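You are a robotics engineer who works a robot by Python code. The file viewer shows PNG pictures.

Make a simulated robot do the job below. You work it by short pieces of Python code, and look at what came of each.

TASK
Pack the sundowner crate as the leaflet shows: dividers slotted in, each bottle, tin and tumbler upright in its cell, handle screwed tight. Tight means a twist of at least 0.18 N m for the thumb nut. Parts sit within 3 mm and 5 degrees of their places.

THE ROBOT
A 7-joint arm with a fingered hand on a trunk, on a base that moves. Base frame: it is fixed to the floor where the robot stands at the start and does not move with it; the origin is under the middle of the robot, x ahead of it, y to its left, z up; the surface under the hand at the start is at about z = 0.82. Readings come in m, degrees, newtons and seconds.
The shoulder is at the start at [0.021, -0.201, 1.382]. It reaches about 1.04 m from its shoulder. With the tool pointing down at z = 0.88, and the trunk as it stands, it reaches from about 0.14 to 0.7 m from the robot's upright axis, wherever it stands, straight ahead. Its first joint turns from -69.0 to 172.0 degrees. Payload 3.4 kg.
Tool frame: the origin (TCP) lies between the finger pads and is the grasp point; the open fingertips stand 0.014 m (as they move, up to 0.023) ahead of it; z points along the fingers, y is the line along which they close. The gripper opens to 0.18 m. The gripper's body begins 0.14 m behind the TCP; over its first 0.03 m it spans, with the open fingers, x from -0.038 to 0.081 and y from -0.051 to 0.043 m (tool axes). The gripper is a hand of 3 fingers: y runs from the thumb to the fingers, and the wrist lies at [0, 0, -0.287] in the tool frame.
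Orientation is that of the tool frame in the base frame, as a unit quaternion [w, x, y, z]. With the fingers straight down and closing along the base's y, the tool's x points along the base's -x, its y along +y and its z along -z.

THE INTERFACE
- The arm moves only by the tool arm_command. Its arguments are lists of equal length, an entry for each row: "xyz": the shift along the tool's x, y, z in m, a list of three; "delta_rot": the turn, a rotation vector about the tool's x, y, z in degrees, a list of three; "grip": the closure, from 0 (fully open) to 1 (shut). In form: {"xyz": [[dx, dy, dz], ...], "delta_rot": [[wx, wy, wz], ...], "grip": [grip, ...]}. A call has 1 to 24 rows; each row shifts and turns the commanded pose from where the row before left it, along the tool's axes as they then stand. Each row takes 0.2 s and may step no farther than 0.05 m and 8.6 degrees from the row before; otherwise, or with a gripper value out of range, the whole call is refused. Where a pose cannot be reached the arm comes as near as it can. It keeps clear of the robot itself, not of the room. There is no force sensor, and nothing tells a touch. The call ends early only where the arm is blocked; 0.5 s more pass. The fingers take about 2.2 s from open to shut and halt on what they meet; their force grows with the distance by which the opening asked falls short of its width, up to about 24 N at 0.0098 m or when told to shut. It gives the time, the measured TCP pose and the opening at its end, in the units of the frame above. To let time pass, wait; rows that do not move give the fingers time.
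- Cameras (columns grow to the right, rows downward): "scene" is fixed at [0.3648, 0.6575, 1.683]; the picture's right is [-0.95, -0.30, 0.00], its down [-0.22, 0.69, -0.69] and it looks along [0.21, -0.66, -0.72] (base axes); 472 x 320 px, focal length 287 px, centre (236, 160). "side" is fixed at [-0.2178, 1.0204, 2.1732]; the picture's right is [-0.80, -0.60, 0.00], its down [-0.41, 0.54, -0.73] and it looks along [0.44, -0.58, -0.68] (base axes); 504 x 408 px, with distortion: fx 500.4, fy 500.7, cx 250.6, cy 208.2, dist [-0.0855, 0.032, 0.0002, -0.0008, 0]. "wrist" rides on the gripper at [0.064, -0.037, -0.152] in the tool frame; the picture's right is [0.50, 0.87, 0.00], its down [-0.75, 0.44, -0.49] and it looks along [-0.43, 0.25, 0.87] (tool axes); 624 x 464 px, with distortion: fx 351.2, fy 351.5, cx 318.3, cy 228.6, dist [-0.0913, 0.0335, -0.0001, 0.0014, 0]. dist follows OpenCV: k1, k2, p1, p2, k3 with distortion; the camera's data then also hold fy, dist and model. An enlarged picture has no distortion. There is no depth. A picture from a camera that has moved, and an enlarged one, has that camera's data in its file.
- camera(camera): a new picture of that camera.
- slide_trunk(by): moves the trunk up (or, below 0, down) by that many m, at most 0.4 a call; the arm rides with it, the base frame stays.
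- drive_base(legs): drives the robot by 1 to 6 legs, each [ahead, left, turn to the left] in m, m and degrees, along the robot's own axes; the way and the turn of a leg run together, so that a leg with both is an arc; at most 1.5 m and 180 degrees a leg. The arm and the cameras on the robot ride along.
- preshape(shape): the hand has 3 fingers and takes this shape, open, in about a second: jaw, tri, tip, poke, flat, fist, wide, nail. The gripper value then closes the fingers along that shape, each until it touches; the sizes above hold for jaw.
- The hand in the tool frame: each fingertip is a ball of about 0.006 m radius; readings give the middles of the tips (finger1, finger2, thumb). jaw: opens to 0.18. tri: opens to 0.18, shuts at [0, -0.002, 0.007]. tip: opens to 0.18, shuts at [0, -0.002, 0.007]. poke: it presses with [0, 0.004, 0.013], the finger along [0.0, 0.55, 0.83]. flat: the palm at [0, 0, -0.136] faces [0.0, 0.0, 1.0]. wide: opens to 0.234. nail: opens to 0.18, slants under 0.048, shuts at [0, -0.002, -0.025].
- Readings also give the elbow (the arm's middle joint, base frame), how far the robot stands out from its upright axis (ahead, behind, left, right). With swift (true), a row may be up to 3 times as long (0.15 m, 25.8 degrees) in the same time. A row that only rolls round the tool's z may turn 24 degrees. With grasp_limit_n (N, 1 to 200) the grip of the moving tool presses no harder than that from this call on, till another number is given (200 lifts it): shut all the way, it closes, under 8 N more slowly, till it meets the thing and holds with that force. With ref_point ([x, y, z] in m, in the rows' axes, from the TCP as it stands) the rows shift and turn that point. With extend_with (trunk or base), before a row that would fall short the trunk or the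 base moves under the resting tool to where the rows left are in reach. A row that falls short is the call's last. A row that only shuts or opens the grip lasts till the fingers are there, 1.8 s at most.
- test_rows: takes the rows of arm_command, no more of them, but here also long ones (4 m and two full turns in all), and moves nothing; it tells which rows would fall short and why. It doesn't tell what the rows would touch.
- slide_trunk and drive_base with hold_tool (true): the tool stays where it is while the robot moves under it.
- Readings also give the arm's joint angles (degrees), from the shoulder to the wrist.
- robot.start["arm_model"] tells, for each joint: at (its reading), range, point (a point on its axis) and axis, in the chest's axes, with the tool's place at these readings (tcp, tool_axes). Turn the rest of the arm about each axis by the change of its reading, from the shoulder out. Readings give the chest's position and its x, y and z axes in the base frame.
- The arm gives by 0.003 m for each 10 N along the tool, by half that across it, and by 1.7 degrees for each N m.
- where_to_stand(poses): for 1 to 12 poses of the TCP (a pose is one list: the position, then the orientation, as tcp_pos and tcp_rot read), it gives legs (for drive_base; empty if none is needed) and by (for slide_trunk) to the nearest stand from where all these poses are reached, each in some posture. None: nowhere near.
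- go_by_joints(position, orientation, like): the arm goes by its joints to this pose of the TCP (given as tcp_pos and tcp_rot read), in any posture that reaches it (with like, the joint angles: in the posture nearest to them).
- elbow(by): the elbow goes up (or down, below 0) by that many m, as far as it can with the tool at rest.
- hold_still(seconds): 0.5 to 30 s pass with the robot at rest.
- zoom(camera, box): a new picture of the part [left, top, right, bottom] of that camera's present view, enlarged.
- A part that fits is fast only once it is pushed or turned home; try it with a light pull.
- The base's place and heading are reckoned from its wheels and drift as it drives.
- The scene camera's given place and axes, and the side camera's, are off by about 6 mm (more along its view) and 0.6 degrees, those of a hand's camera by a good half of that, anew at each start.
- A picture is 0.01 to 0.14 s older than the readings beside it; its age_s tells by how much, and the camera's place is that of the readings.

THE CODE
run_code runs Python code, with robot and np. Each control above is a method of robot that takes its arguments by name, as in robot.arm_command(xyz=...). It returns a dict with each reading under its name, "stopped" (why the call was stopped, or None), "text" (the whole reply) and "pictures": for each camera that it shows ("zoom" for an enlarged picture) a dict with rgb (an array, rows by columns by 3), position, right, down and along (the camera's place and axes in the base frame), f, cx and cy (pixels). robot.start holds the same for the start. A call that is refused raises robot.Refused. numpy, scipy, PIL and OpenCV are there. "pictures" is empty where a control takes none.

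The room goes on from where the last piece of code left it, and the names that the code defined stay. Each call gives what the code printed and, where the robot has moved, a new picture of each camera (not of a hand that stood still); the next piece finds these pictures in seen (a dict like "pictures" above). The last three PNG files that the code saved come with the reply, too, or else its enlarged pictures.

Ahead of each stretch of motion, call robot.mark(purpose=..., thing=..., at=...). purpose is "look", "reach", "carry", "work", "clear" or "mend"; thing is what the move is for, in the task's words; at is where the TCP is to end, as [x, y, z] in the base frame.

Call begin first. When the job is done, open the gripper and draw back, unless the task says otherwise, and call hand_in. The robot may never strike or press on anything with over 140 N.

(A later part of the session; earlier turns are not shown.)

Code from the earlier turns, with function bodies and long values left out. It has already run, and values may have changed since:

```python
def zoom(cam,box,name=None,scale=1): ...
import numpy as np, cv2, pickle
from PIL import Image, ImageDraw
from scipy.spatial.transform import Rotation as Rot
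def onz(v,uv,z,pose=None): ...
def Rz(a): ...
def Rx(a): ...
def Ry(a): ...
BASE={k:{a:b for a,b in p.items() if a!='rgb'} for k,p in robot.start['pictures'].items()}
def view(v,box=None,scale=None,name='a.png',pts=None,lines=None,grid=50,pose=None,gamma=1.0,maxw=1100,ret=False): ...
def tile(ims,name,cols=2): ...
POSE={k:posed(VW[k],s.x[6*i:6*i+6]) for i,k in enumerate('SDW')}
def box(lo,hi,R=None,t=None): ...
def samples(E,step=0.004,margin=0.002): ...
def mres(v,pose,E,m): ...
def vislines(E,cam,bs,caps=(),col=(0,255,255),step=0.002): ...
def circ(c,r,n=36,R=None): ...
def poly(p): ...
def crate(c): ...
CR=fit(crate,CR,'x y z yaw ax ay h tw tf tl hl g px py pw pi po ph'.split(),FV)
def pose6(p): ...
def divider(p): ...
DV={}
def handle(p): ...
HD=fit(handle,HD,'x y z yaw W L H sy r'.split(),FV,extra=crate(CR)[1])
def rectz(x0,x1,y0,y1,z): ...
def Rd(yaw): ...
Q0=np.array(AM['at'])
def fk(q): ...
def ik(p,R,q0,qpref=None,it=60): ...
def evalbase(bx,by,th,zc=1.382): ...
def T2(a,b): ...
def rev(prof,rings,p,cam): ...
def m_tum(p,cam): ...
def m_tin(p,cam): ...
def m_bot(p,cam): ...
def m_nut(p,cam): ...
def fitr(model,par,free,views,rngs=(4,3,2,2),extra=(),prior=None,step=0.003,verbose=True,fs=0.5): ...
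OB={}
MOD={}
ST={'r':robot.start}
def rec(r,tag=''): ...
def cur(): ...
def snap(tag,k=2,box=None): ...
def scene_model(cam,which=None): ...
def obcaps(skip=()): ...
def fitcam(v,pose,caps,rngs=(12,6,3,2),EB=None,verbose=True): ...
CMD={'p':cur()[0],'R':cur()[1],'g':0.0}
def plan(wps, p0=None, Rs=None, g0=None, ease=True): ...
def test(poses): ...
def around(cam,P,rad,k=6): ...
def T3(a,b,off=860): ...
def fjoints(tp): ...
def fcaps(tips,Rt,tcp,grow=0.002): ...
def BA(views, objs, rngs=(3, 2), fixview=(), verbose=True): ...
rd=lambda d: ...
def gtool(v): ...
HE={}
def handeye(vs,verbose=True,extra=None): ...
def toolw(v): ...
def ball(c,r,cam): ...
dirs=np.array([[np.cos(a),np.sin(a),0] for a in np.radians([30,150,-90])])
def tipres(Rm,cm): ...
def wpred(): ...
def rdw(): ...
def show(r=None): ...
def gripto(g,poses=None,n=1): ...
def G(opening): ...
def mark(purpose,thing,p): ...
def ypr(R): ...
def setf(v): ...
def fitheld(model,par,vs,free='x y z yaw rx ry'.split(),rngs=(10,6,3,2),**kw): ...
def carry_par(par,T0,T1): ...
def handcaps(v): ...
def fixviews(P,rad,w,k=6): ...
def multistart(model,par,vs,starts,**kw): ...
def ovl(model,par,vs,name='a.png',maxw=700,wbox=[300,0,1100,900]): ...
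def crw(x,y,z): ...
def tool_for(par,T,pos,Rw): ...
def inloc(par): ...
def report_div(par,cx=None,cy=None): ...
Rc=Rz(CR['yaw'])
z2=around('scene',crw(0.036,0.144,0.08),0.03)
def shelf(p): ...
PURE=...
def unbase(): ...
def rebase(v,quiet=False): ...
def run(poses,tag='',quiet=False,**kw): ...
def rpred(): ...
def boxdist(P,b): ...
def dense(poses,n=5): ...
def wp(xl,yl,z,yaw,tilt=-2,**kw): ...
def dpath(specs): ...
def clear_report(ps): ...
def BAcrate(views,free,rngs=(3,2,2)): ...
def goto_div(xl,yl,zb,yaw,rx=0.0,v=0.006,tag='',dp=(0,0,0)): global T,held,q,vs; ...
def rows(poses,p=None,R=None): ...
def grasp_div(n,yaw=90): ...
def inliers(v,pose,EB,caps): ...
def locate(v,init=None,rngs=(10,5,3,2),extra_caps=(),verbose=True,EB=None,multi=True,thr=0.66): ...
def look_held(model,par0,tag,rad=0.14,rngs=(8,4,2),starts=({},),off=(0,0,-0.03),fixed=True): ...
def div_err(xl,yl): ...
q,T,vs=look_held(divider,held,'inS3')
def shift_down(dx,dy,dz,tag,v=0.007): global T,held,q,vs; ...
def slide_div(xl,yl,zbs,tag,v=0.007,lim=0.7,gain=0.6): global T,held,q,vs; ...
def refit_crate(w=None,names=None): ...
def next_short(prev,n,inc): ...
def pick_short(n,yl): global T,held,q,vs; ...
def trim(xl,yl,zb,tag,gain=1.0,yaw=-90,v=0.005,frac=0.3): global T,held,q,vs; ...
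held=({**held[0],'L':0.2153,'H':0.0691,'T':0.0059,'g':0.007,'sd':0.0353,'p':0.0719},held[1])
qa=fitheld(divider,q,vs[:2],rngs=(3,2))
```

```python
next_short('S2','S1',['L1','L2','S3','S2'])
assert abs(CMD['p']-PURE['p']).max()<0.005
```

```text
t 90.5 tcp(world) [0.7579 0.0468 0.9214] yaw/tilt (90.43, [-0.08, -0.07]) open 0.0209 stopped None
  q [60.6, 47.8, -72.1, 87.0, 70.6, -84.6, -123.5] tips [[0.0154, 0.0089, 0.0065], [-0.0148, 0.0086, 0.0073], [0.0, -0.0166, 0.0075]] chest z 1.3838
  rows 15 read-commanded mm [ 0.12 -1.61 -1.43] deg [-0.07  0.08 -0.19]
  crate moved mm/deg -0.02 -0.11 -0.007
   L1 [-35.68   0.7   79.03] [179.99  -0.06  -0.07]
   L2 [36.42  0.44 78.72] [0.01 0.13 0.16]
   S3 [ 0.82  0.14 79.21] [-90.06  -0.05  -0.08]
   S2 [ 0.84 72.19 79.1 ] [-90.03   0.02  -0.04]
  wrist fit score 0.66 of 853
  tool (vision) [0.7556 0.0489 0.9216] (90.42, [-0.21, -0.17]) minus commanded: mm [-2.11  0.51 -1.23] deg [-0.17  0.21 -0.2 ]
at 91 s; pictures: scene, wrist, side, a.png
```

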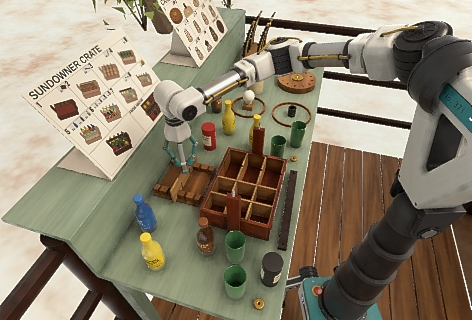

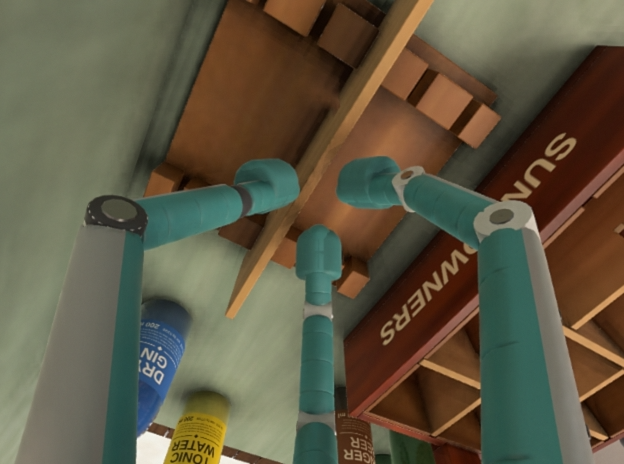

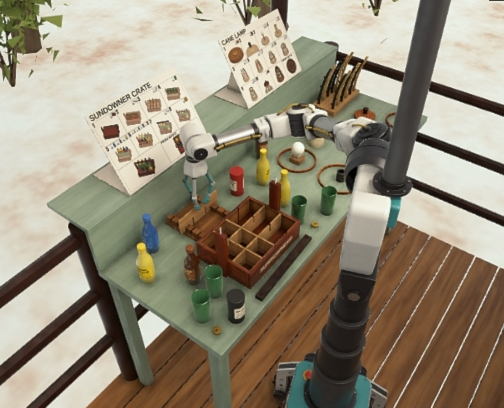

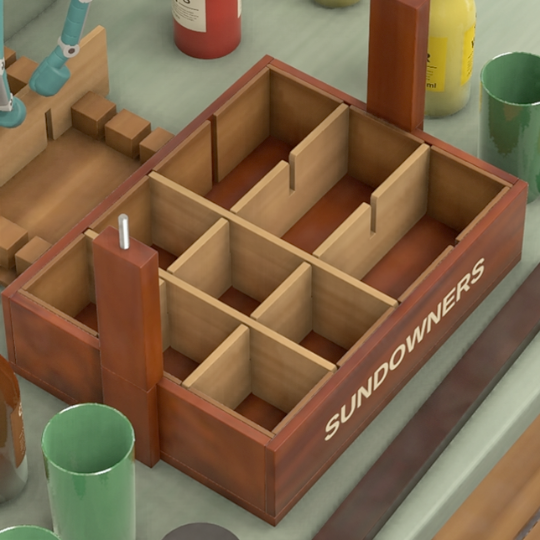

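```python
pick_short('S1',-0.0717)
R_,t_=inloc(q)
if abs(q['rx'])<1.0 and abs(q['ry'])<1.2:
    trim(0.0003,-0.0717,0.0810,'rimS1'); ovl(divider,q,vs,maxw=560)
```

```text
t 92.8 tcp(world) [0.7617 0.0475 0.8979] yaw/tilt (90.91, [0.32, 0.33]) open 0.0063 stopped None
  q [59.0, 46.7, -72.7, 84.5, 69.3, -81.8, -125.0] tips [[0.004, 0.0045, 0.0064], [-0.0073, 0.0039, 0.0054], [0.0002, -0.0102, 0.0068]] chest z 1.3838
  rows 5 read-commanded mm [ 1.81 -0.42 -0.16] deg [ 0.16 -0.11  0.1 ]
post clearance 0.03697619466128505 18
t 97.0 tcp(world) [ 0.5264 -0.0249  0.9821] yaw/tilt (0.53, [-0.0, 0.35]) open 0.0065 stopped None
  q [45.0, 78.4, -64.7, 138.4, 70.0, -83.7, -11.5] tips [[0.0018, 0.0052, 0.0058], [-0.0054, 0.0045, 0.0064], [0.0, -0.0077, 0.0069]] chest z 1.3828
  rows 18 read-commanded mm [ 1.67 -0.83 -0.84] deg [ 0.15  0.1  -0.22]
  wrist fit score 0.66 of 2200
  n/med px: [(417, 0.15), (380, 0.12), (337, 0.17)]
   {'x': (0.5258, 0.0), 'y': (-0.0266, 0.0), 'z': (0.9862, 0.0), 'yaw': (-93.0367, 0.007), 'rx': (-0.6124, 0.017), 'ry': (-1.1864, 0.0163)}
  slip in hand: {'x': 0.87, 'y': -0.11, 'z': 1.52, 'yaw': -3.58, 'rx': -0.57, 'ry': -1.42}
  tool (vision) [ 0.5249 -0.0245  0.9817] (0.55, [-0.16, 0.28]) minus commanded: mm [ 0.21 -0.36 -1.18] deg [ 0.07  0.26 -0.21]
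   end- bottom [-105.08  -67.34   92.54] top [-104.25  -65.96  161.62]
   end+ bottom [109.79 -80.84  90.24] top [110.61 -79.45 159.32]
   centre bottom [  2.35 -74.09  91.39] angles [-93.6   -0.61  -1.19]
  wrist fit score 0.70 of 2147
  n/med px: [(422, 0.19), (398, 0.11), (340, 0.19)]
   {'x': (0.524, 0.0), 'y': (-0.0243, 0.0), 'z': (0.9757, 0.0), 'yaw': (-89.4879, 0.0075), 'rx': (-0.7108, 0.0171), 'ry': (-1.1363, 0.0165)}
  slip in hand: {'x': 0.09, 'y': -0.04, 'z': 0.12, 'yaw': -0.01, 'rx': -0.01, 'ry': 0.0}
  tool (vision) [ 0.5229 -0.0223  0.9711] (4.11, [-0.27, 0.31]) minus commanded: mm [ 0.24 -0.52 -1.41] deg [ 0.12  0.34 -0.24]
   end- bottom [-107.13  -71.73   82.23] top [-106.27  -70.36  151.31]
   end+ bottom [108.15 -71.9   79.56] top [109.01 -70.53 148.64]
   centre bottom [  0.51 -71.81  80.89] angles [-90.05  -0.71  -1.14]
  err [0.2004 0.2125]
at 98 s; pictures: scene, wrist, side, a.png
```

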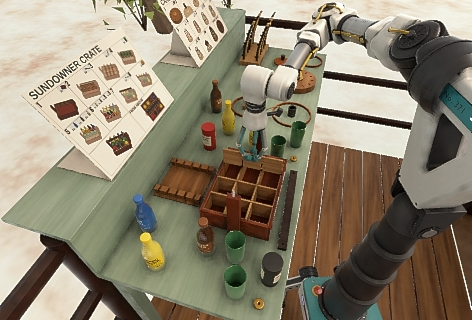

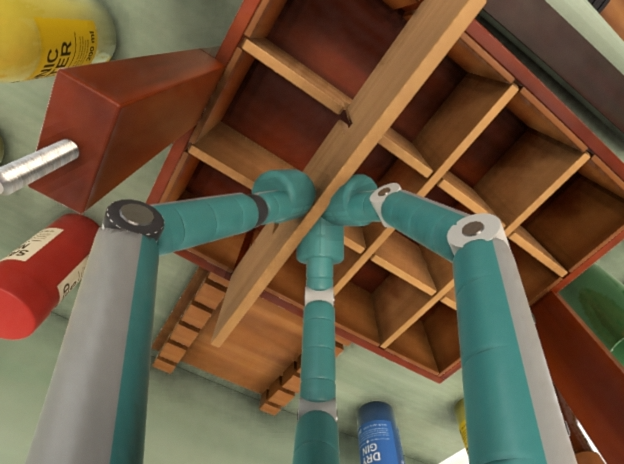

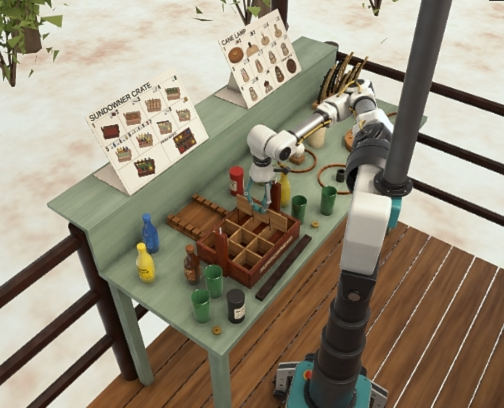

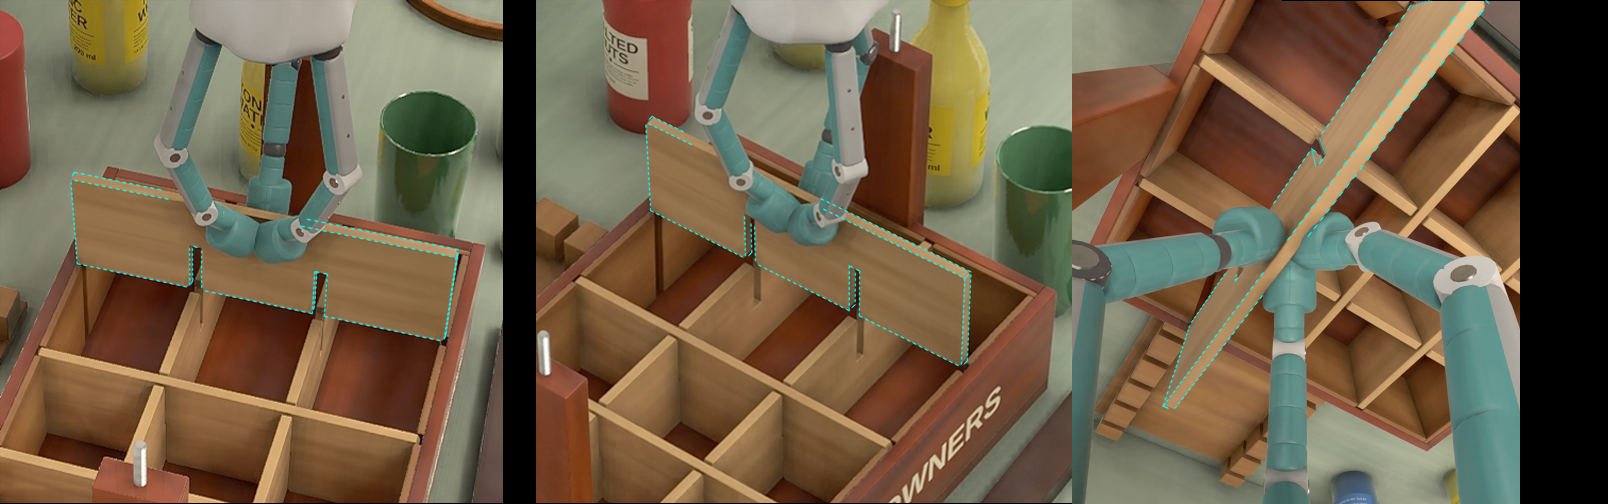

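```python
mark('work','short divider',crw(0,-0.069,0.075))
p1=CMD['p']+[0,0,-0.009]
foot=pose6(q)[1]+pose6(q)[0]@[0,0,-q['H']]+[0,0,-0.009]
M=Rc@Rx(0.5)@Ry(-0.6)@Rc.T
p2=foot+M@(p1-foot)+[0,0,-0.008]
ps=plan([dict(p=p1,v=0.004,b=0.001),dict(p=p2,R=M@CMD['R'],v=0.004)])
r=run(ps,'inS1',quiet=True)
q,T,vs=look_held(divider,held,'inS1'); held=(q,T); report_div(q); ovl(divider,q,vs,maxw=560)
```

```text
wrist fit score 0.69 of 2009
  n/med px: [(396, 0.13), (354, 0.08), (335, 0.2)]
   {'x': (0.5235, 0.0), 'y': (-0.0241, 0.0), 'z': (0.9592, 0.0), 'yaw': (-89.4758, 0.0076), 'rx': (-0.3339, 0.017), 'ry': (-1.23, 0.0166)}
  slip in hand: {'x': -0.06, 'y': 0.08, 'z': 0.01, 'yaw': 0.05, 'rx': -0.34, 'ry': -0.42}
  tool (vision) [ 0.5225 -0.0221  0.9545] (4.07, [0.45, 0.65]) minus commanded: mm [ 0.57  0.26 -0.98] deg [-0.05  0.22 -0.28]
   end- bottom [-107.14  -71.6    64.98] top [-106.73  -70.12  134.06]
   end+ bottom [108.16 -71.73  63.73] top [108.56 -70.25 132.81]
   centre bottom [  0.51 -71.66  64.35] angles [-90.03  -0.33  -1.23]
at 100 s; pictures: scene, wrist, side, a.png
```

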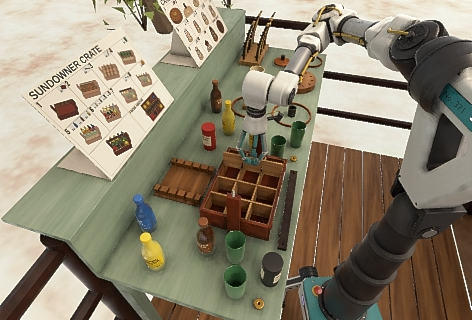

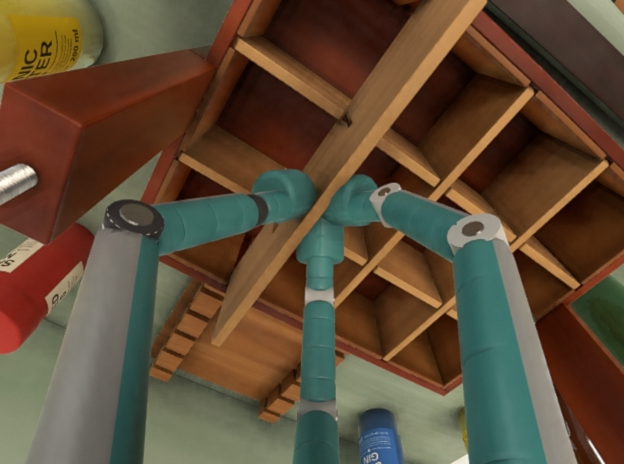

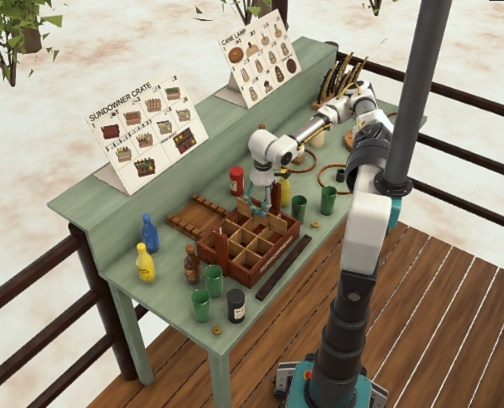

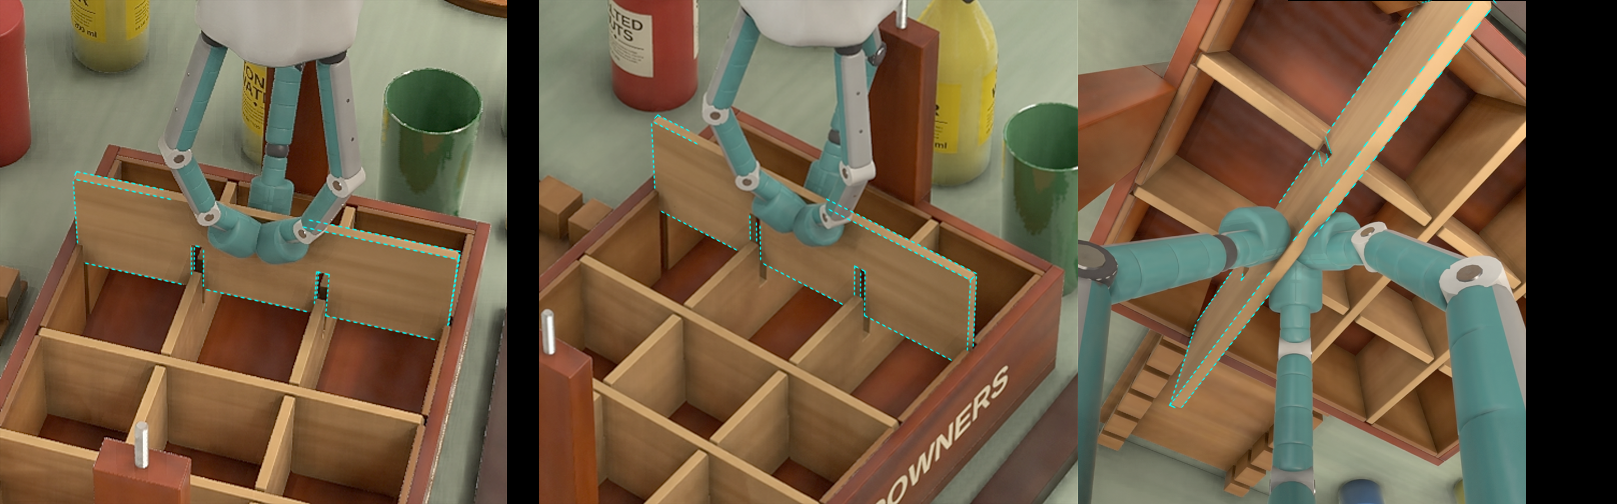

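```python
def slide_div(xl,yl,zbs,tag,v=0.007,lim=0.8,gain=0.7):
    global q,T,vs,held
    for zb in zbs:
        R,t=inloc(held[0]); H=held[0]['H']; b=R@[0,0,-H]+t; g=R@[0,0,-max(0.011,zb-0.010)]+t
        d=np.array([gain*(xl-(g[0]+b[0])/2),gain*(yl-g[1]),zb-b[2]])
        if np.abs(d[:2]).max()>0.0004: shift_down(d[0],d[1],d[2],tag,v)
        else:
            r=run(plan([dict(p=CMD['p']+Rc@d,v=v)]),tag,quiet=True)
            q,T,vs=look_held(divider,held,tag,rngs=(10,5,2)); held=(q,T); report_div(q)
        R,t=inloc(q); b=R@[0,0,-q['H']]+t
        if abs(q['rx'])>lim or b[2]>max(zb,0.010)+0.002 or vs[2]['score']<0.5: print('CHECK'); break
    ovl(divider,q,vs,maxw=560)
slide_div(0.0004,-0.0716,[0.048,0.031],'slideS1')
w=vs[2]; p,R=toolw(w)
kn=[(p+R@np.array([0,-s[0],s[1]])) for s in fjoints(w['tips'][2])]
print('thumb joints local',[(Rc.T@(k-crw(0,0,0))).round(4) for k in kn])
```

```text
wrist fit score 0.70 of 1845
  n/med px: [(332, 0.12), (289, 0.1), (325, 0.17)]
   {'x': (0.5227, 0.0), 'y': (-0.0249, 0.0), 'z': (0.9436, 0.0), 'yaw': (-89.5658, 0.0072), 'rx': (-0.2156, 0.0171), 'ry': (-0.8977, 0.0164)}
  slip in hand: {'x': -0.25, 'y': -0.09, 'z': 0.04, 'yaw': -0.13, 'rx': 0.2, 'ry': 0.39}
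  tool (vision) [ 0.5219 -0.0228  0.9389] (4.11, [0.37, 0.6]) minus commanded: mm [ 0.07 -0.02 -0.24] deg [-0.1   0.31 -0.24]
   end- bottom [-107.88  -71.8    49.18] top [-107.62  -70.71  118.27]
   end+ bottom [107.41 -72.26  48.37] top [107.68 -71.18 117.46]
   centre bottom [ -0.23 -72.03  48.78] angles [-90.12  -0.22  -0.9 ]
  wrist fit score 0.64 of 1684
  n/med px: [(286, 0.1), (232, 0.14), (271, 0.14)]
   {'x': (0.524, 0.0), 'y': (-0.0258, 0.0), 'z': (0.9246, 0.0), 'yaw': (-89.4386, 0.0078), 'rx': (-0.2936, 0.0176), 'ry': (-0.4233, 0.0174)}
  slip in hand: {'x': 0.69, 'y': -0.04, 'z': 0.18, 'yaw': 0.13, 'rx': -0.22, 'ry': 0.32}
  tool (vision) [ 0.5225 -0.0236  0.9197] (4.1, [0.51, 0.74]) minus commanded: mm [ 0.31 -0.64 -1.68] deg [ 0.04  0.16 -0.25]
   end- bottom [-106.67  -72.39   30.25] top [-106.32  -71.88   99.34]
   end+ bottom [108.62 -72.38  29.14] top [108.98 -71.87  98.24]
   centre bottom [  0.98 -72.39  29.7 ] angles [-90.    -0.29  -0.42]
thumb joints local [array([ 0.0005, -0.1025,  0.2416]), array([ 0.003 , -0.1315,  0.1672]), array([ 0.002 , -0.1075,  0.1215]), array([ 0.0004, -0.0773,  0.087 ])]
at 102 s; pictures: scene, wrist, side, a.png
```

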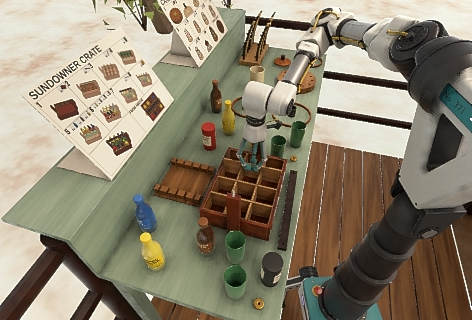

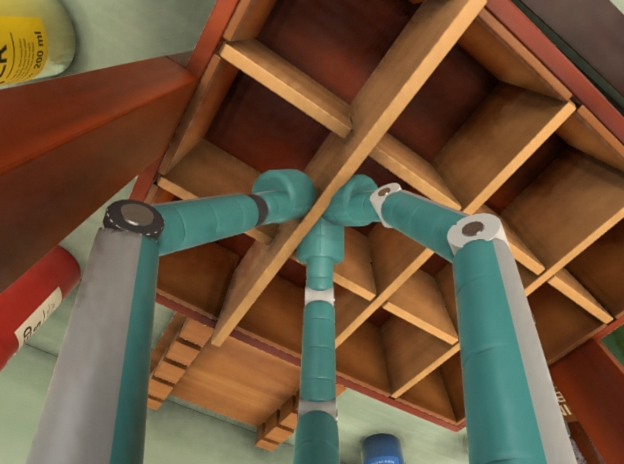

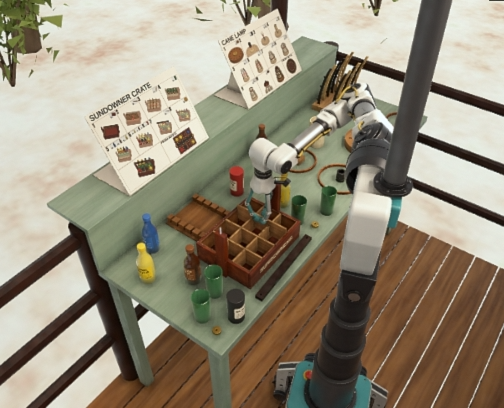

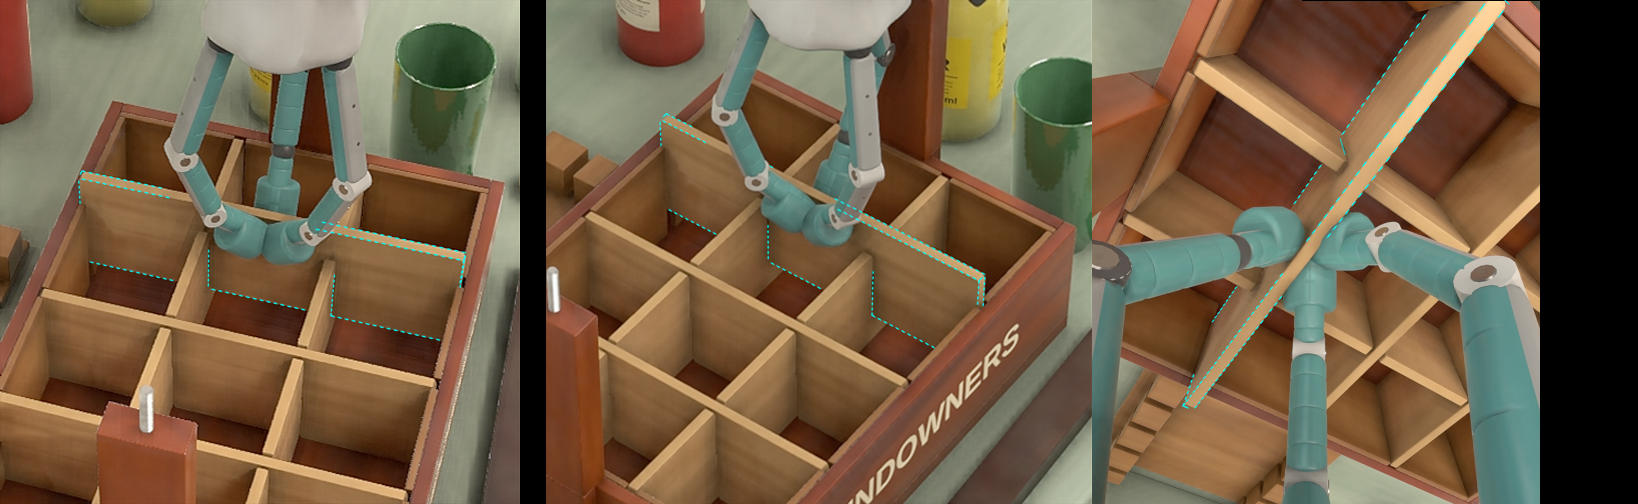

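```python
slide_div(0.0005,-0.0716,[0.0092],'homeS1')
```

```text
wrist fit score 0.61 of 1520
  n/med px: [(251, 0.11), (183, 0.21), (291, 0.18)]
   {'x': (0.5234, 0.0001), 'y': (-0.0254, 0.0), 'z': (0.9049, 0.0), 'yaw': (-89.4405, 0.0079), 'rx': (0.0598, 0.0199), 'ry': (-0.4958, 0.0208)}
  slip in hand: {'x': -0.45, 'y': -0.05, 'z': 0.23, 'yaw': -0.04, 'rx': 0.42, 'ry': -0.09}
  tool (vision) [ 0.5224 -0.0232  0.8999] (4.13, [0.44, 0.75]) minus commanded: mm [ 0.62 -0.44 -1.03] deg [ 0.05  0.23 -0.22]
   end- bottom [-106.82  -72.09    9.95] top [-106.89  -71.49   79.05]
   end+ bottom [108.48 -72.08  10.18] top [108.41 -71.48  79.27]
   centre bottom [  0.83 -72.08  10.06] angles [-90.     0.06  -0.5 ]
at 104 s; pictures: scene, wrist, side, a.png
```

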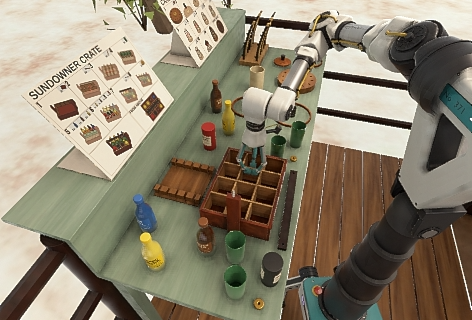

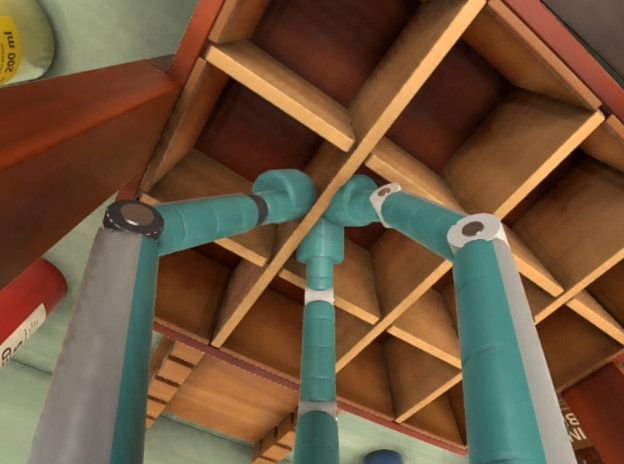

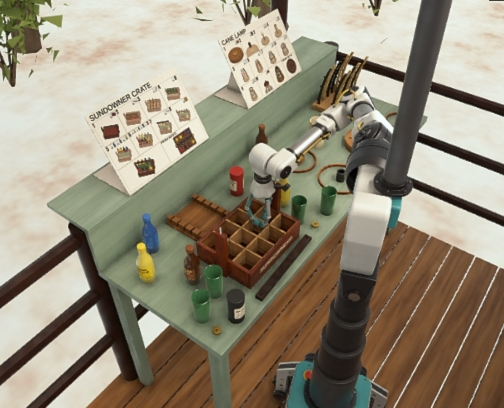

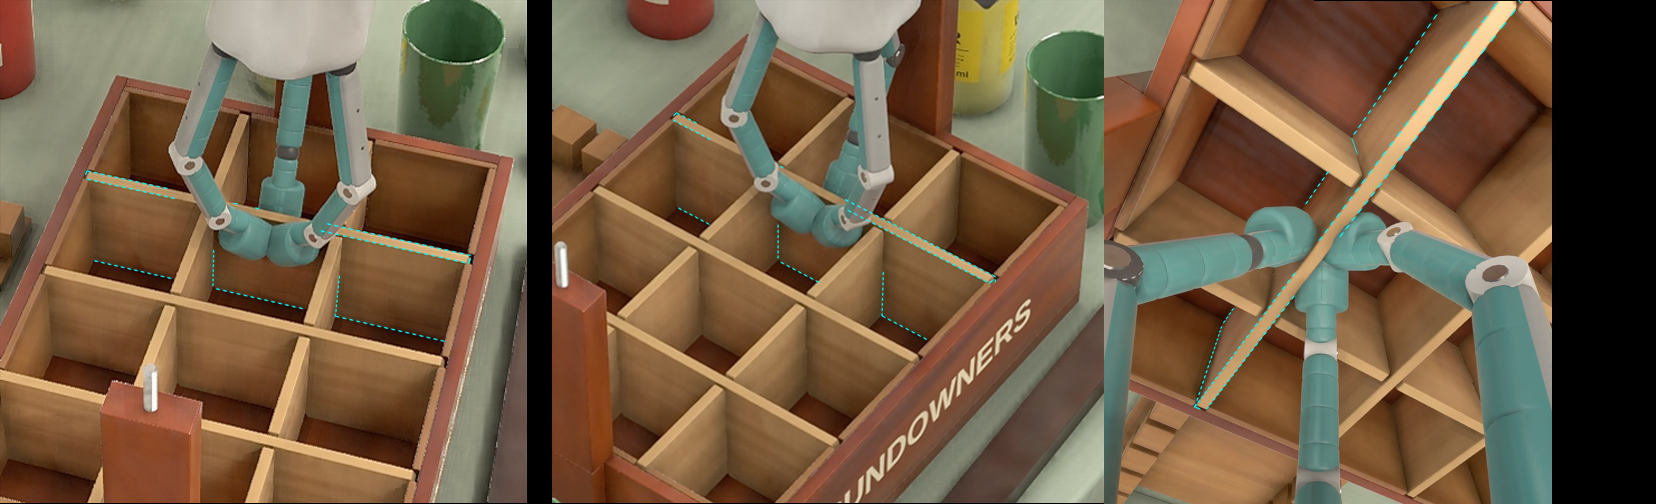

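```python
DV['S1']={**q,'held':False}
print(onz(z2 if False else BASE['scene'],(455,215),0.0),onz(BASE['scene'],(471,250),0.0))
zb=zoom('scene',[330,110,472,320]); zc=zoom('side',[300,200,504,408])
def foot(bx,by,th): return [np.array([bx,by,0.02])+Rz(th)@[a*0.257,b*0.239,0] for a,b in((1,1),(1,-1),(-1,-1),(-1,1),(1,1))]
L=[(foot(0.012,0.24,20),(0,255,255)),(foot(0.03,-0.058,20),(255,0,255))]
tile([view(zb,ret=True,gamma=0.7,pose=POSE['S'],lines=L,maxw=800),view(zc,ret=True,gamma=0.7,pose=POSE['D'],lines=L,maxw=800)],'a.png')
for q4_ in (5,20,30,40,50):
    qq=Q0.copy(); qq[3]=q4_; pts=fk(qq)[2]; print(q4_,np.linalg.norm(pts[5]-pts[1]))
TG={'blue':(0.798,0.264,0.99),'blueup':(0.76,0.25,1.12),'yelC':(0.713,0.37,0.99),'yelA':(0.696,-0.275,0.99),'tumD':(0.46,0.377,0.926),'tumDup':(0.45,0.25,1.06),'tumB':(0.457,-0.171,1.02),'pass':(0.45,-0.07,1.06),'passL':(0.45,0.15,1.06),'tumA':(0.395,-0.284,1.02),'mid':(0.522,0.01,1.06),'back':(0.594,0.08,1.13)}
o=evalbase(0.012,0.24,20)
for n,(qq,e,m,j,el) in o.items(): print('   %-9s e=%.4f margin %.0f (J%d)'%(n,e,m,j),np.round(qq),np.round(el,2))
```

```text
[-0.7416 -0.8233  0.    ] [-0.7855 -0.57    0.    ]
5 0.7481153920921136
20 0.7547320613800557
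30 0.7519713344087432
40 0.7434913105106544
50 0.7293566550900827
   blue      e=0.0000 margin 29 (J6) [  77.   20.  -78.   46.   77.  -86. -110.] [0.48 0.08 1.31]
   blueup    e=0.0000 margin 21 (J6) [ 89.  32. -85.  69.  88. -94. -98.] [0.48 0.01 1.38]
   yelC      e=0.0000 margin 30 (J6) [ 79.  20. -87.  66.  81. -85. -89.] [0.48 0.09 1.31]
   yelA      e=0.0000 margin 30 (J6) [  48.   74.  -51.   68.   81.  -85. -144.] [ 0.33 -0.24  1.31]
   tumD      e=0.0000 margin 29 (J4) [ 71.  30. -96. 115.  69. -83. -48.] [0.47 0.01 1.27]
   tumDup    e=0.0000 margin 8 (J4) [ 83.  52. -89. 136.  84. -90. -51.] [ 0.44 -0.12  1.35]
   tumB      e=0.0000 margin 13 (J4) [  29.  114.  -60.  131.   89.  -55. -112.] [ 0.18 -0.3   1.51]
   pass      e=0.0000 margin 3 (J4) [ 28. 109. -46. 141.  89. -67. -96.] [ 0.2  -0.3   1.49]
   passL     e=0.0000 margin 1 (J4) [ 68.  68. -73. 143.  82. -94. -62.] [ 0.37 -0.21  1.33]
   tumA      e=0.0000 margin 18 (J4) [  38.  124.  -77.  126.   96.  -48. -133.] [ 0.11 -0.29  1.54]
   mid       e=0.0000 margin 12 (J4) [ 45.  83. -49. 132.  84. -90. -88.] [ 0.29 -0.28  1.35]
   back      e=0.0000 margin 15 (J6) [  76.   68.  -68.  118.   90. -100.  -86.] [ 0.38 -0.21  1.36]
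at 104 s; pictures: a.png
```

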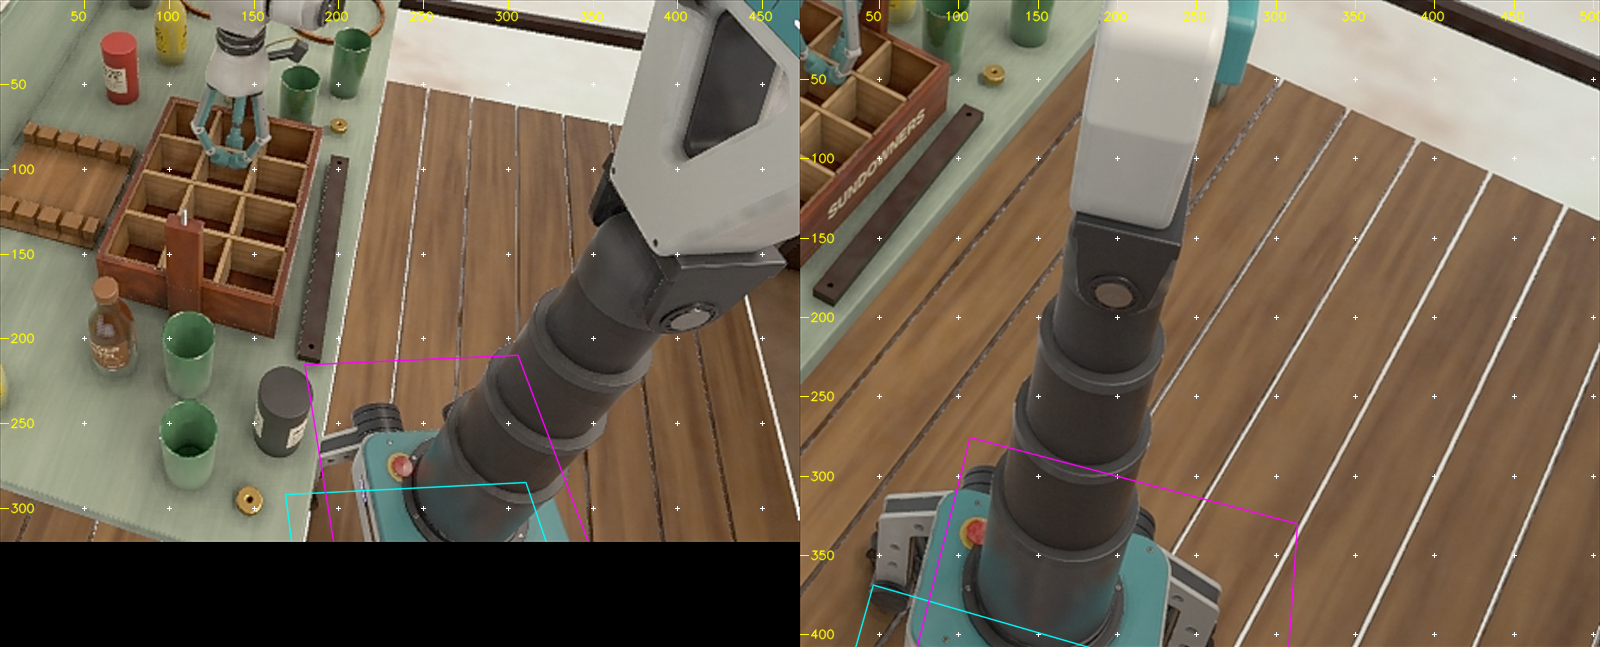

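```python
p0=CMD['p'].copy(); mark('clear','short divider',p0+[0,0.02,0.06])
ps=[(p0+[0,0.0008,0],CMD['R'],G(0.017))]; ps+=gripto(G(0.017),ps)
r=run(ps[:1],'relS1',quiet=True); print(r['fingertips']); unbase(); p0=CMD['p'].copy()
mark('reach','tumbler',[0.555,0.09,1.09])
ps=plan([dict(p=p0+[0,0.001,0.022],v=0.02,b=0.008),dict(p=p0+[0.005,0.03,0.08],b=0.03,g=G(0.03)),dict(p=[0.555,0.09,1.09],R=Rd(-40),g=G(0.076))])
r=run(ps,'up')
w=snap('upA',2); w['pose']=rpred(); setf(w); vv=refit_crate(w,['L1','L2','S3','S2','S1']); locate(w,thr=0.6); rebase(w); offA=CMD['p']-PURE['p']
r=rec(robot.drive_base(legs=[[-0.023,0.1226,0.0]]),'standA2'); print(r['text'])
view(vv[1],name='a.png',gamma=0.7,grid=0,maxw=700)
```

```text
[[0.0131, 0.0085, 0.007], [-0.0117, 0.008, 0.0064], [0.0004, -0.015, 0.0068]]
t 107.7 tcp(world) [0.5542 0.0904 1.0891] yaw/tilt (-40.15, [-0.15, -0.06]) open 0.0755 stopped None
  q [62.6, 58.3, -59.8, 133.5, 83.8, -104.5, 40.7] tips [[0.0385, 0.0217, 0.0071], [-0.0378, 0.0219, 0.0076], [-0.0005, -0.0447, 0.0078]] chest z 1.38
  rows 10 read-commanded mm [-0.85  0.35 -0.94] deg [-0.06  0.15 -0.15]
  crate moved mm/deg -0.01 -0.1 -0.011
   L1 [-35.47   0.67  79.03] [179.99  -0.06  -0.08]
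   L2 [36.62  0.4  78.72] [0.02 0.13 0.17]
   S3 [ 0.85  0.12 79.21] [-90.06  -0.05  -0.06]
   S2 [ 0.9  72.18 79.1 ] [-90.03   0.02  -0.03]
   S1 [  0.93 -72.22  79.16] [-89.98   0.06  -0.04]
  wrist fit score 0.77 of 2535
  tool (vision) [0.555  0.0901 1.0881] (-40.15, [-0.25, -0.0]) minus commanded: mm [-0.03  0.04 -1.92] deg [-0.    0.25 -0.15]
time: 109.6
tcp_pos: [0.4904, 0.205, 1.0847]
tcp_rot: [0.0, 0.338, 0.941, -0.001]
opening: 0.0756
shape: jaw
fingertips: [[0.0385, 0.0217, 0.0071], [-0.0378, 0.0219, 0.0076], [-0.0005, -0.0447, 0.0078]]
joint angles: [62.6, 58.2, -59.8, 133.5, 83.7, -104.5, 40.7]
elbow: [0.3927, -0.141, 1.2902]
trunk travel left (down, up): [-0.487, 0.056]
robot x, y, heading: [0.0041, 0.2646, 20.5]
stands out: [0.513, 0.278, 0.27, 0.596]
chest position: [0.0056, 0.2588, 1.3809]
chest axes: [[0.9372, 0.3488, -0.0041], [-0.3488, 0.9372, 0.0038], [0.0052, -0.0022, 1.0]]
at 110 s; pictures: scene, wrist, side, a.png
```

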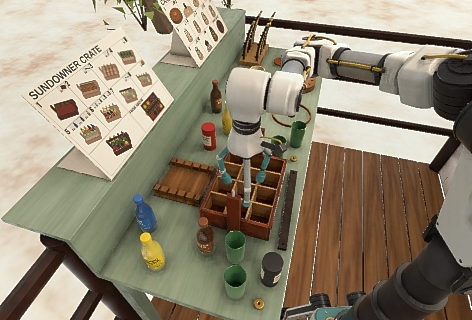

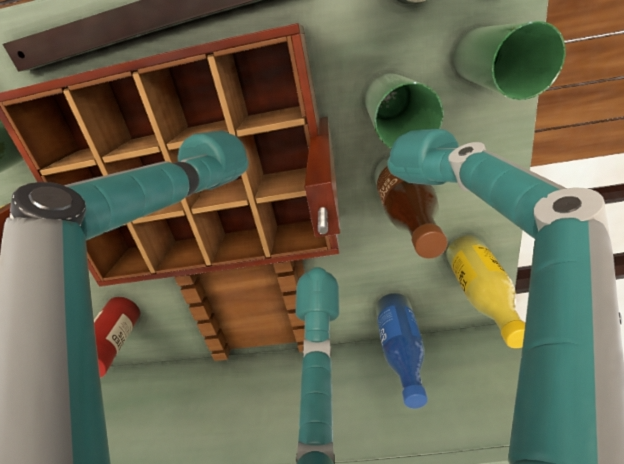

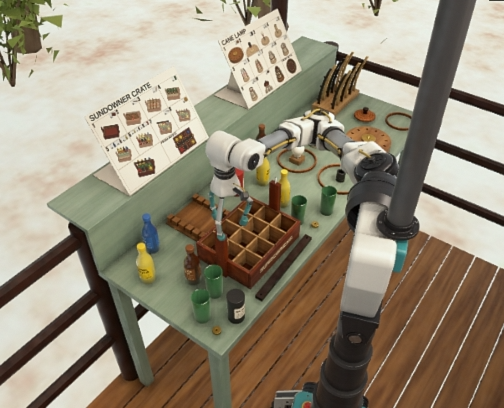

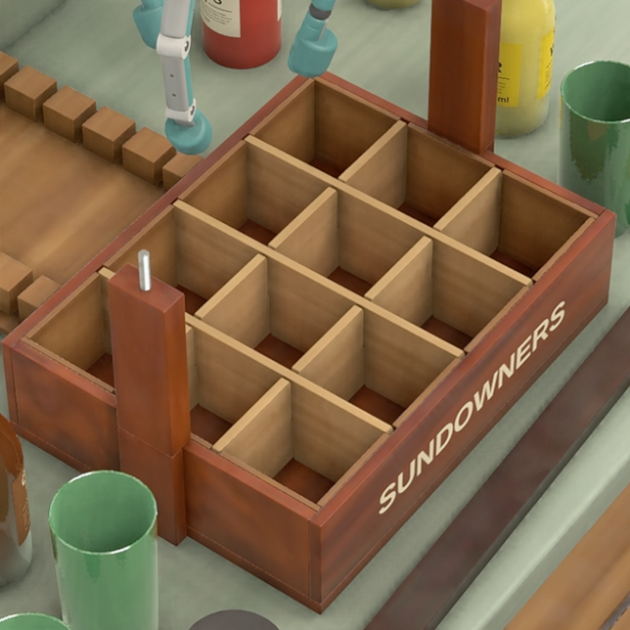

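```python
def restand(name,prev):
    old=(CMD['p'].copy(),CMD['R'].copy()); pu=(PURE['p'].copy(),PURE['R'].copy())
    HE['W'][name]=HE['W'][prev]; ST['stand']=name
    w=snap('stand'+name,2); locate(w,init=rpred(),rngs=(16,10,5,3,2),thr=0.68); p,R=toolw(w)
    M=R@old[1].T; PURE.update(p=p+M@(pu[0]-old[0]),R=M@pu[1])
    Rg_,pg_=gtool(w); Rw=HE['W'][prev][0]
    dyaw=np.degrees(Rot.from_matrix(R@(Rw@Rg_).T).as_rotvec())[2]; Rw=Rz(dyaw)@Rw
    pm=(pg_+w['tcp'])/2; HE['W'][name]=(Rw,p-HE['C']-Rw@(pm-HE['C']))
    print('  frame offset',HE['W'][name][1]*1000,dyaw); rebase(w); return w
w=restand('A2','A')
vv=fixviews([0.58,0.31,0.9],0.25,w)
for n in ['tumC','tumD','brB','blue','yelC']:
    vs_=[(v,v['pose'],v['fcaps']+obcaps(skip=[n])) for v in vv+[w]]
    print(n); OB[n]=fitr(MOD[n],OB[n],[k for k in OB[n] if k!='name'],vs_,extra=scene_model(None)[1])
def hand_spheres(p,R,opening):
    r=max(opening/2+0.006,0.007); C=[];Rr=[]
    for u in dirs:
        b,k,d,t=fjoints(u*r+[0,0,0.007]); 
        for (a,c,ra,rb,n) in((b,k,0.009,0.0098,7),(k,d,0.0098,0.008,6),(d,t,0.008,0.0062,7)):
            for s in np.linspace(0,1,n): x=a+(c-a)*s; C.append(u*x[0]+[0,0,x[1]]); Rr.append(ra+(rb-ra)*s)
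    for a in np.linspace(0,2*np.pi,13)[:-1]:
        C.append([0.036*np.cos(a),0.036*np.sin(a),-0.148]); Rr.append(0.012)
        C.append([0.018*np.cos(a),0.018*np.sin(a),-0.148]); Rr.append(0.012)
    C+=[[0,0,-0.148],[0.065,-0.038,-0.166],[0,0,-0.19],[0,0,-0.29]]; Rr+=[0.012,0.021,0.045,0.065]
    return p+np.array(C)@R.T,np.array(Rr)
def cyldist(P,c,r,z0,z1):
    a=np.hypot(P[:,0]-c[0],P[:,1]-c[1])-r; b=np.maximum(z0-P[:,2],P[:,2]-z1)
    return np.hypot(np.maximum(a,0),np.maximum(b,0))+np.minimum(np.maximum(a,b),0)
def obj_cyls(n,o):
    z=o['z']
    if MOD[n] is m_bot: return [(0.0137,z-0.04,z),(0.019,z-0.05,z-0.04),(0.0245,z-0.06,z-0.05),(0.0272,z-0.164,z-0.06)]
    if MOD[n] is m_nut: return [(0.014,z-0.013,z)]
    return [(0.029,z-o['H'],z)]
def obstacles(skip=()):
    Rc=Rz(CR['yaw']); t=crw(0,0,0); O={}
    cb=crate(CR)[1]
    O['crate']=lambda P:np.min([boxdist(P,b) for b in cb[1:-4]+cb[-2:]+[b for n in DV for b in divider(DV[n])[1]]],0)
    for s,b in zip((-1,1),cb[-4:-2]):
        O['post%+d'%s]=lambda P,b=b,s=s:np.minimum(boxdist(P,b),cyldist(P,crw(0,s*0.154,0),0.003,1.0,1.05))
    O['wall']=lambda P:boxdist(P,box((0,-1.3,0.8),(0.3,0.4,1.0334),Rz(0.56),(0.8667,0.05,0)))
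    O['leaflet']=lambda P:boxdist(P,box((0,-0.2,0),(0.02,0.21,0.36),Ry(20),(0.874,0.05,1.033)))
    O['rack']=lambda P:boxdist(P,box((0.66,-0.04,0.82),(0.86,0.135,0.856)))
    O['bulb']=lambda P:cyldist(P,(0.662,-0.4825),0.03,0.82,0.925)
    if not HD.get('held') and 'handle' not in skip: O['handle']=lambda P:boxdist(P,handle(HD)[1][0])
    for n,o in OB.items():
        if n in skip or o.get('held'): continue
        O[n]=lambda P,n=n,o=o:np.min([cyldist(P,(o['x'],o['y']),*c) for c in obj_cyls(n,o)],0)
    return O
def held_points(n,dz):
    # points of the held part's surface in the tool frame; dz = top of the part above the TCP
    o=OB[n]; P=[]
    for r,z0,z1 in obj_cyls(n,{**o,'z':0}):
        for z in np.linspace(z0,z1,max(2,int((z1-z0)/0.02)+1)):
            rr=0.026+0.003*(1+z/o['H']) if MOD[n] is m_tum else r
            P+=list(circ((0,0,-(z+dz)),rr,16)[:-1])
    return np.array(P)
def clearance(ps,heldP=None,skip=(),lim=0.012,g0=None):
    O=obstacles(skip); res={}
    HP=[];HR=[];OP=[]
    D=dense(ps,4); gs=np.interp(np.arange(1,len(D)+1)/4,np.arange(len(ps)+1),[CMD['g'] if g0 is None else g0]+[x[2] for x in ps])
    for (p,R,_),g in zip(D,gs):
        C,Rr=hand_spheres(p,R,(1-g)*0.18 if heldP is None else ST.get('heldopen',0.058)); HP.append(C); HR.append(Rr)
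        if heldP is not None: OP.append(p+heldP@R.T)
    nh=len(HP[0]); HP=np.concatenate(HP); HR=np.concatenate(HR)
    for k,f in O.items():
        d=f(HP)-HR
        if d.min()<lim: res['hand-'+k]=(round(d.min()*1000,1),int(d.argmin()//nh//4))
        if heldP is not None:
            d=f(np.concatenate(OP))
            if d.min()<lim: res['part-'+k]=(round(d.min()*1000,1),int(d.argmin()//len(heldP)//4))
    print('  rows',len(ps),'clearance mm (row):',{k:(float(a),b) for k,(a,b) in res.items()}); return res
def reach_ok(ps):
    t=robot.test_rows(**rows(ps[:24]))['text']; ok=t.startswith('every row')
    if not ok: print(t)
    return ok
o=OB['tumC']; pg=np.array([o['x'],o['y'],0.933-0.014+0.007])
unbase()
ps=plan([dict(p=pg+[0,0,0.135],R=Rd(-40),b=0.03),dict(p=pg+[0,0,0.03],b=0.005),dict(p=pg,v=0.018)])
clearance(ps); reach_ok(ps)
```

```text
wrist fit score 0.75 of 2730
  frame offset [-1.2755 -2.5604  3.7892] -0.08057663247079588
  tool (vision) [0.4896 0.2023 1.0883] (-39.94, [-0.15, -0.04]) minus commanded: mm [-0.03  0.04 -1.92] deg [-0.    0.25 -0.15]
tumC
   [(110, 0.15), (97, 0.18), (100, 0.27)] {'r': 0.0293, 'rb': 0.0266, 'H': 0.1032, 'x': 0.4909, 'y': 0.2788, 'z': 0.9334}
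tumD
   [(109, 0.31), (104, 0.22), (101, 0.26)] {'r': 0.0292, 'rb': 0.0265, 'H': 0.1051, 'x': 0.4598, 'y': 0.3771, 'z': 0.9335}
brB
   [(104, 0.36), (99, 0.36), (67, 0.27)] {'r': 0.0135, 'rb': 0.027, 'H': 0.1649, 'hc': 0.0145, 'x': 0.5837, 'y': 0.2812, 'z': 0.9911}
blue
   [(95, 0.23), (83, 0.14), (100, 0.18)] {'r': 0.0135, 'rb': 0.0272, 'H': 0.1636, 'hc': 0.0137, 'x': 0.7974, 'y': 0.2646, 'z': 0.991}
yelC
   [(102, 0.23), (102, 0.22), (69, 0.29)] {'r': 0.0138, 'rb': 0.0272, 'H': 0.1636, 'hc': 0.0134, 'x': 0.7122, 'y': 0.3711, 'z': 0.9907}
  rows 7 clearance mm (row): {'hand-tumC': (8.8, 5), 'hand-brB': (7.9, 6)}
at 110 s; pictures: scene, wrist, side, 1017_zoom.png, 1018_zoom.png, 1019_zoom.png
```

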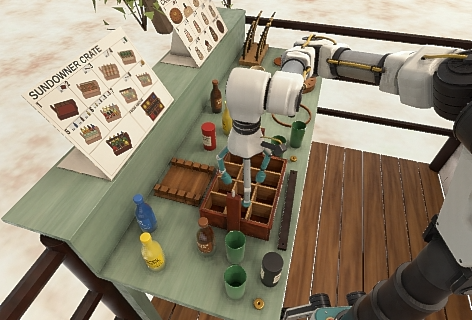

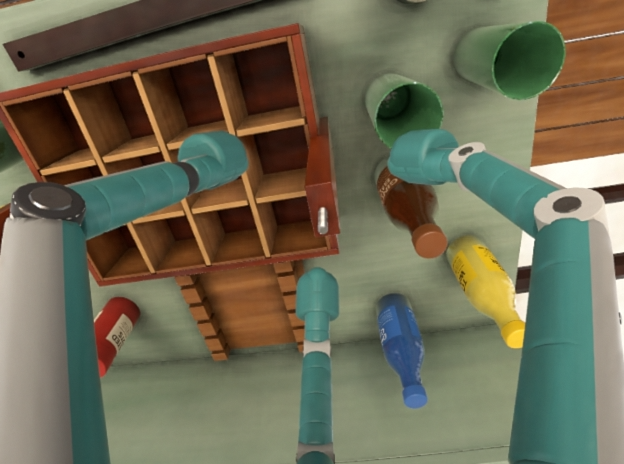

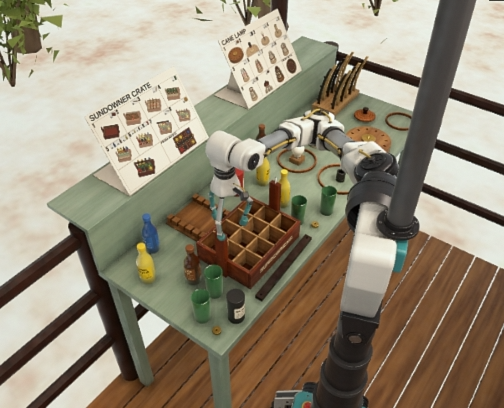

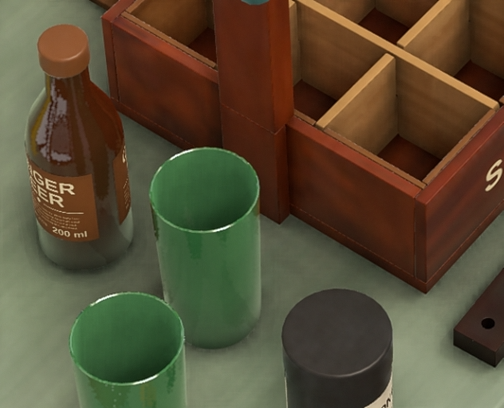

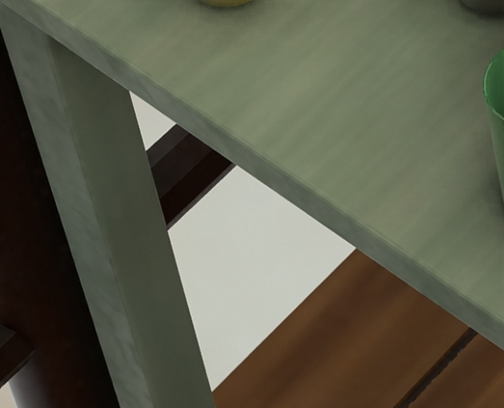

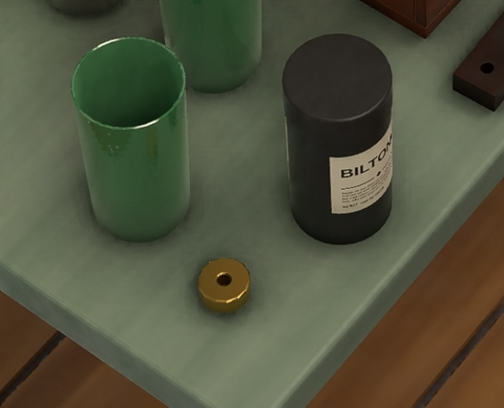

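```python
_t=np.zeros((4,4,3),np.uint8)
def nopic(): Image.fromarray(_t).save('z.png')
for n in ['tumA','tumB','tumC','tumD']: OB[n].update(z=0.9333,H=0.1075)
def look_obj(n,tag,free=('x','y'),rad=0.09,rngs=(6,3,2),par=None,pic=True):
    w=snap(tag,2); o=dict(par or OB[n]); was=OB[n].get('held'); OB[n]['held']=True
    E,B=scene_model(None); c=np.array([o['x'],o['y'],o['z']])
    locate(w,thr=0.6,extra_caps=[(c-[0,0,0.012],c-[0,0,o['H']-0.012],0.033)])
    w['caps']=w['fcaps']+obcaps()
    vs=fixviews(c-[0,0,o['H']/2],rad,w)+[w]
    OB[n]['held']=was
    o=fitr(MOD[n],o,list(free),[(v,v['pose'],v['caps']) for v in vs],rngs=rngs,extra=B,prior={'x':0.02,'y':0.02,'z':0.02,'rx':3,'ry':3})
    if pic:
        tile([view(v,[350,100,1000,750] if v is w else None,ret=True,gamma=0.7,grid=0,pose=v['pose'],lines=vislines(MOD[n](o,v['pose'][1]),v['pose'][1],B,v['caps'],step=0.001),maxw=560) for v in vs],'a.png',3)
    return o,w,vs
mark('reach','tumbler',pg)
r=run(ps,'attumC')
o,w,vs=look_obj('tumC','attumC'); rebase(w); print((CMD['p']-[o['x'],o['y'],0.926])*1000)
```

```text
t 111.5 tcp(world) [0.4923 0.2766 0.9254] yaw/tilt (-40.09, [-0.0, 0.01]) open 0.0756 stopped None
  q [54.2, 46.1, -76.2, 120.7, 62.4, -91.4, 41.3] tips [[0.0385, 0.0217, 0.0071], [-0.0378, 0.0219, 0.0076], [-0.0005, -0.0447, 0.0078]] chest z 1.3813
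  rows 7 read-commanded mm [ 1.42 -2.16 -0.59] deg [ 0.01  0.   -0.09]
  wrist fit score 0.69 of 622
   [(95, 0.33), (64, 0.18), (97, 0.45)] {'x': 0.4908, 'y': 0.2786}
  tool (vision) [0.4911 0.2773 0.9242] (-39.89, [-0.17, -0.07]) minus commanded: mm [ 0.24 -1.47 -1.81] deg [-0.07  0.17  0.11]
[ 0.26   -1.3011 -1.8006]
at 112 s; pictures: scene, wrist, side, a.png
```

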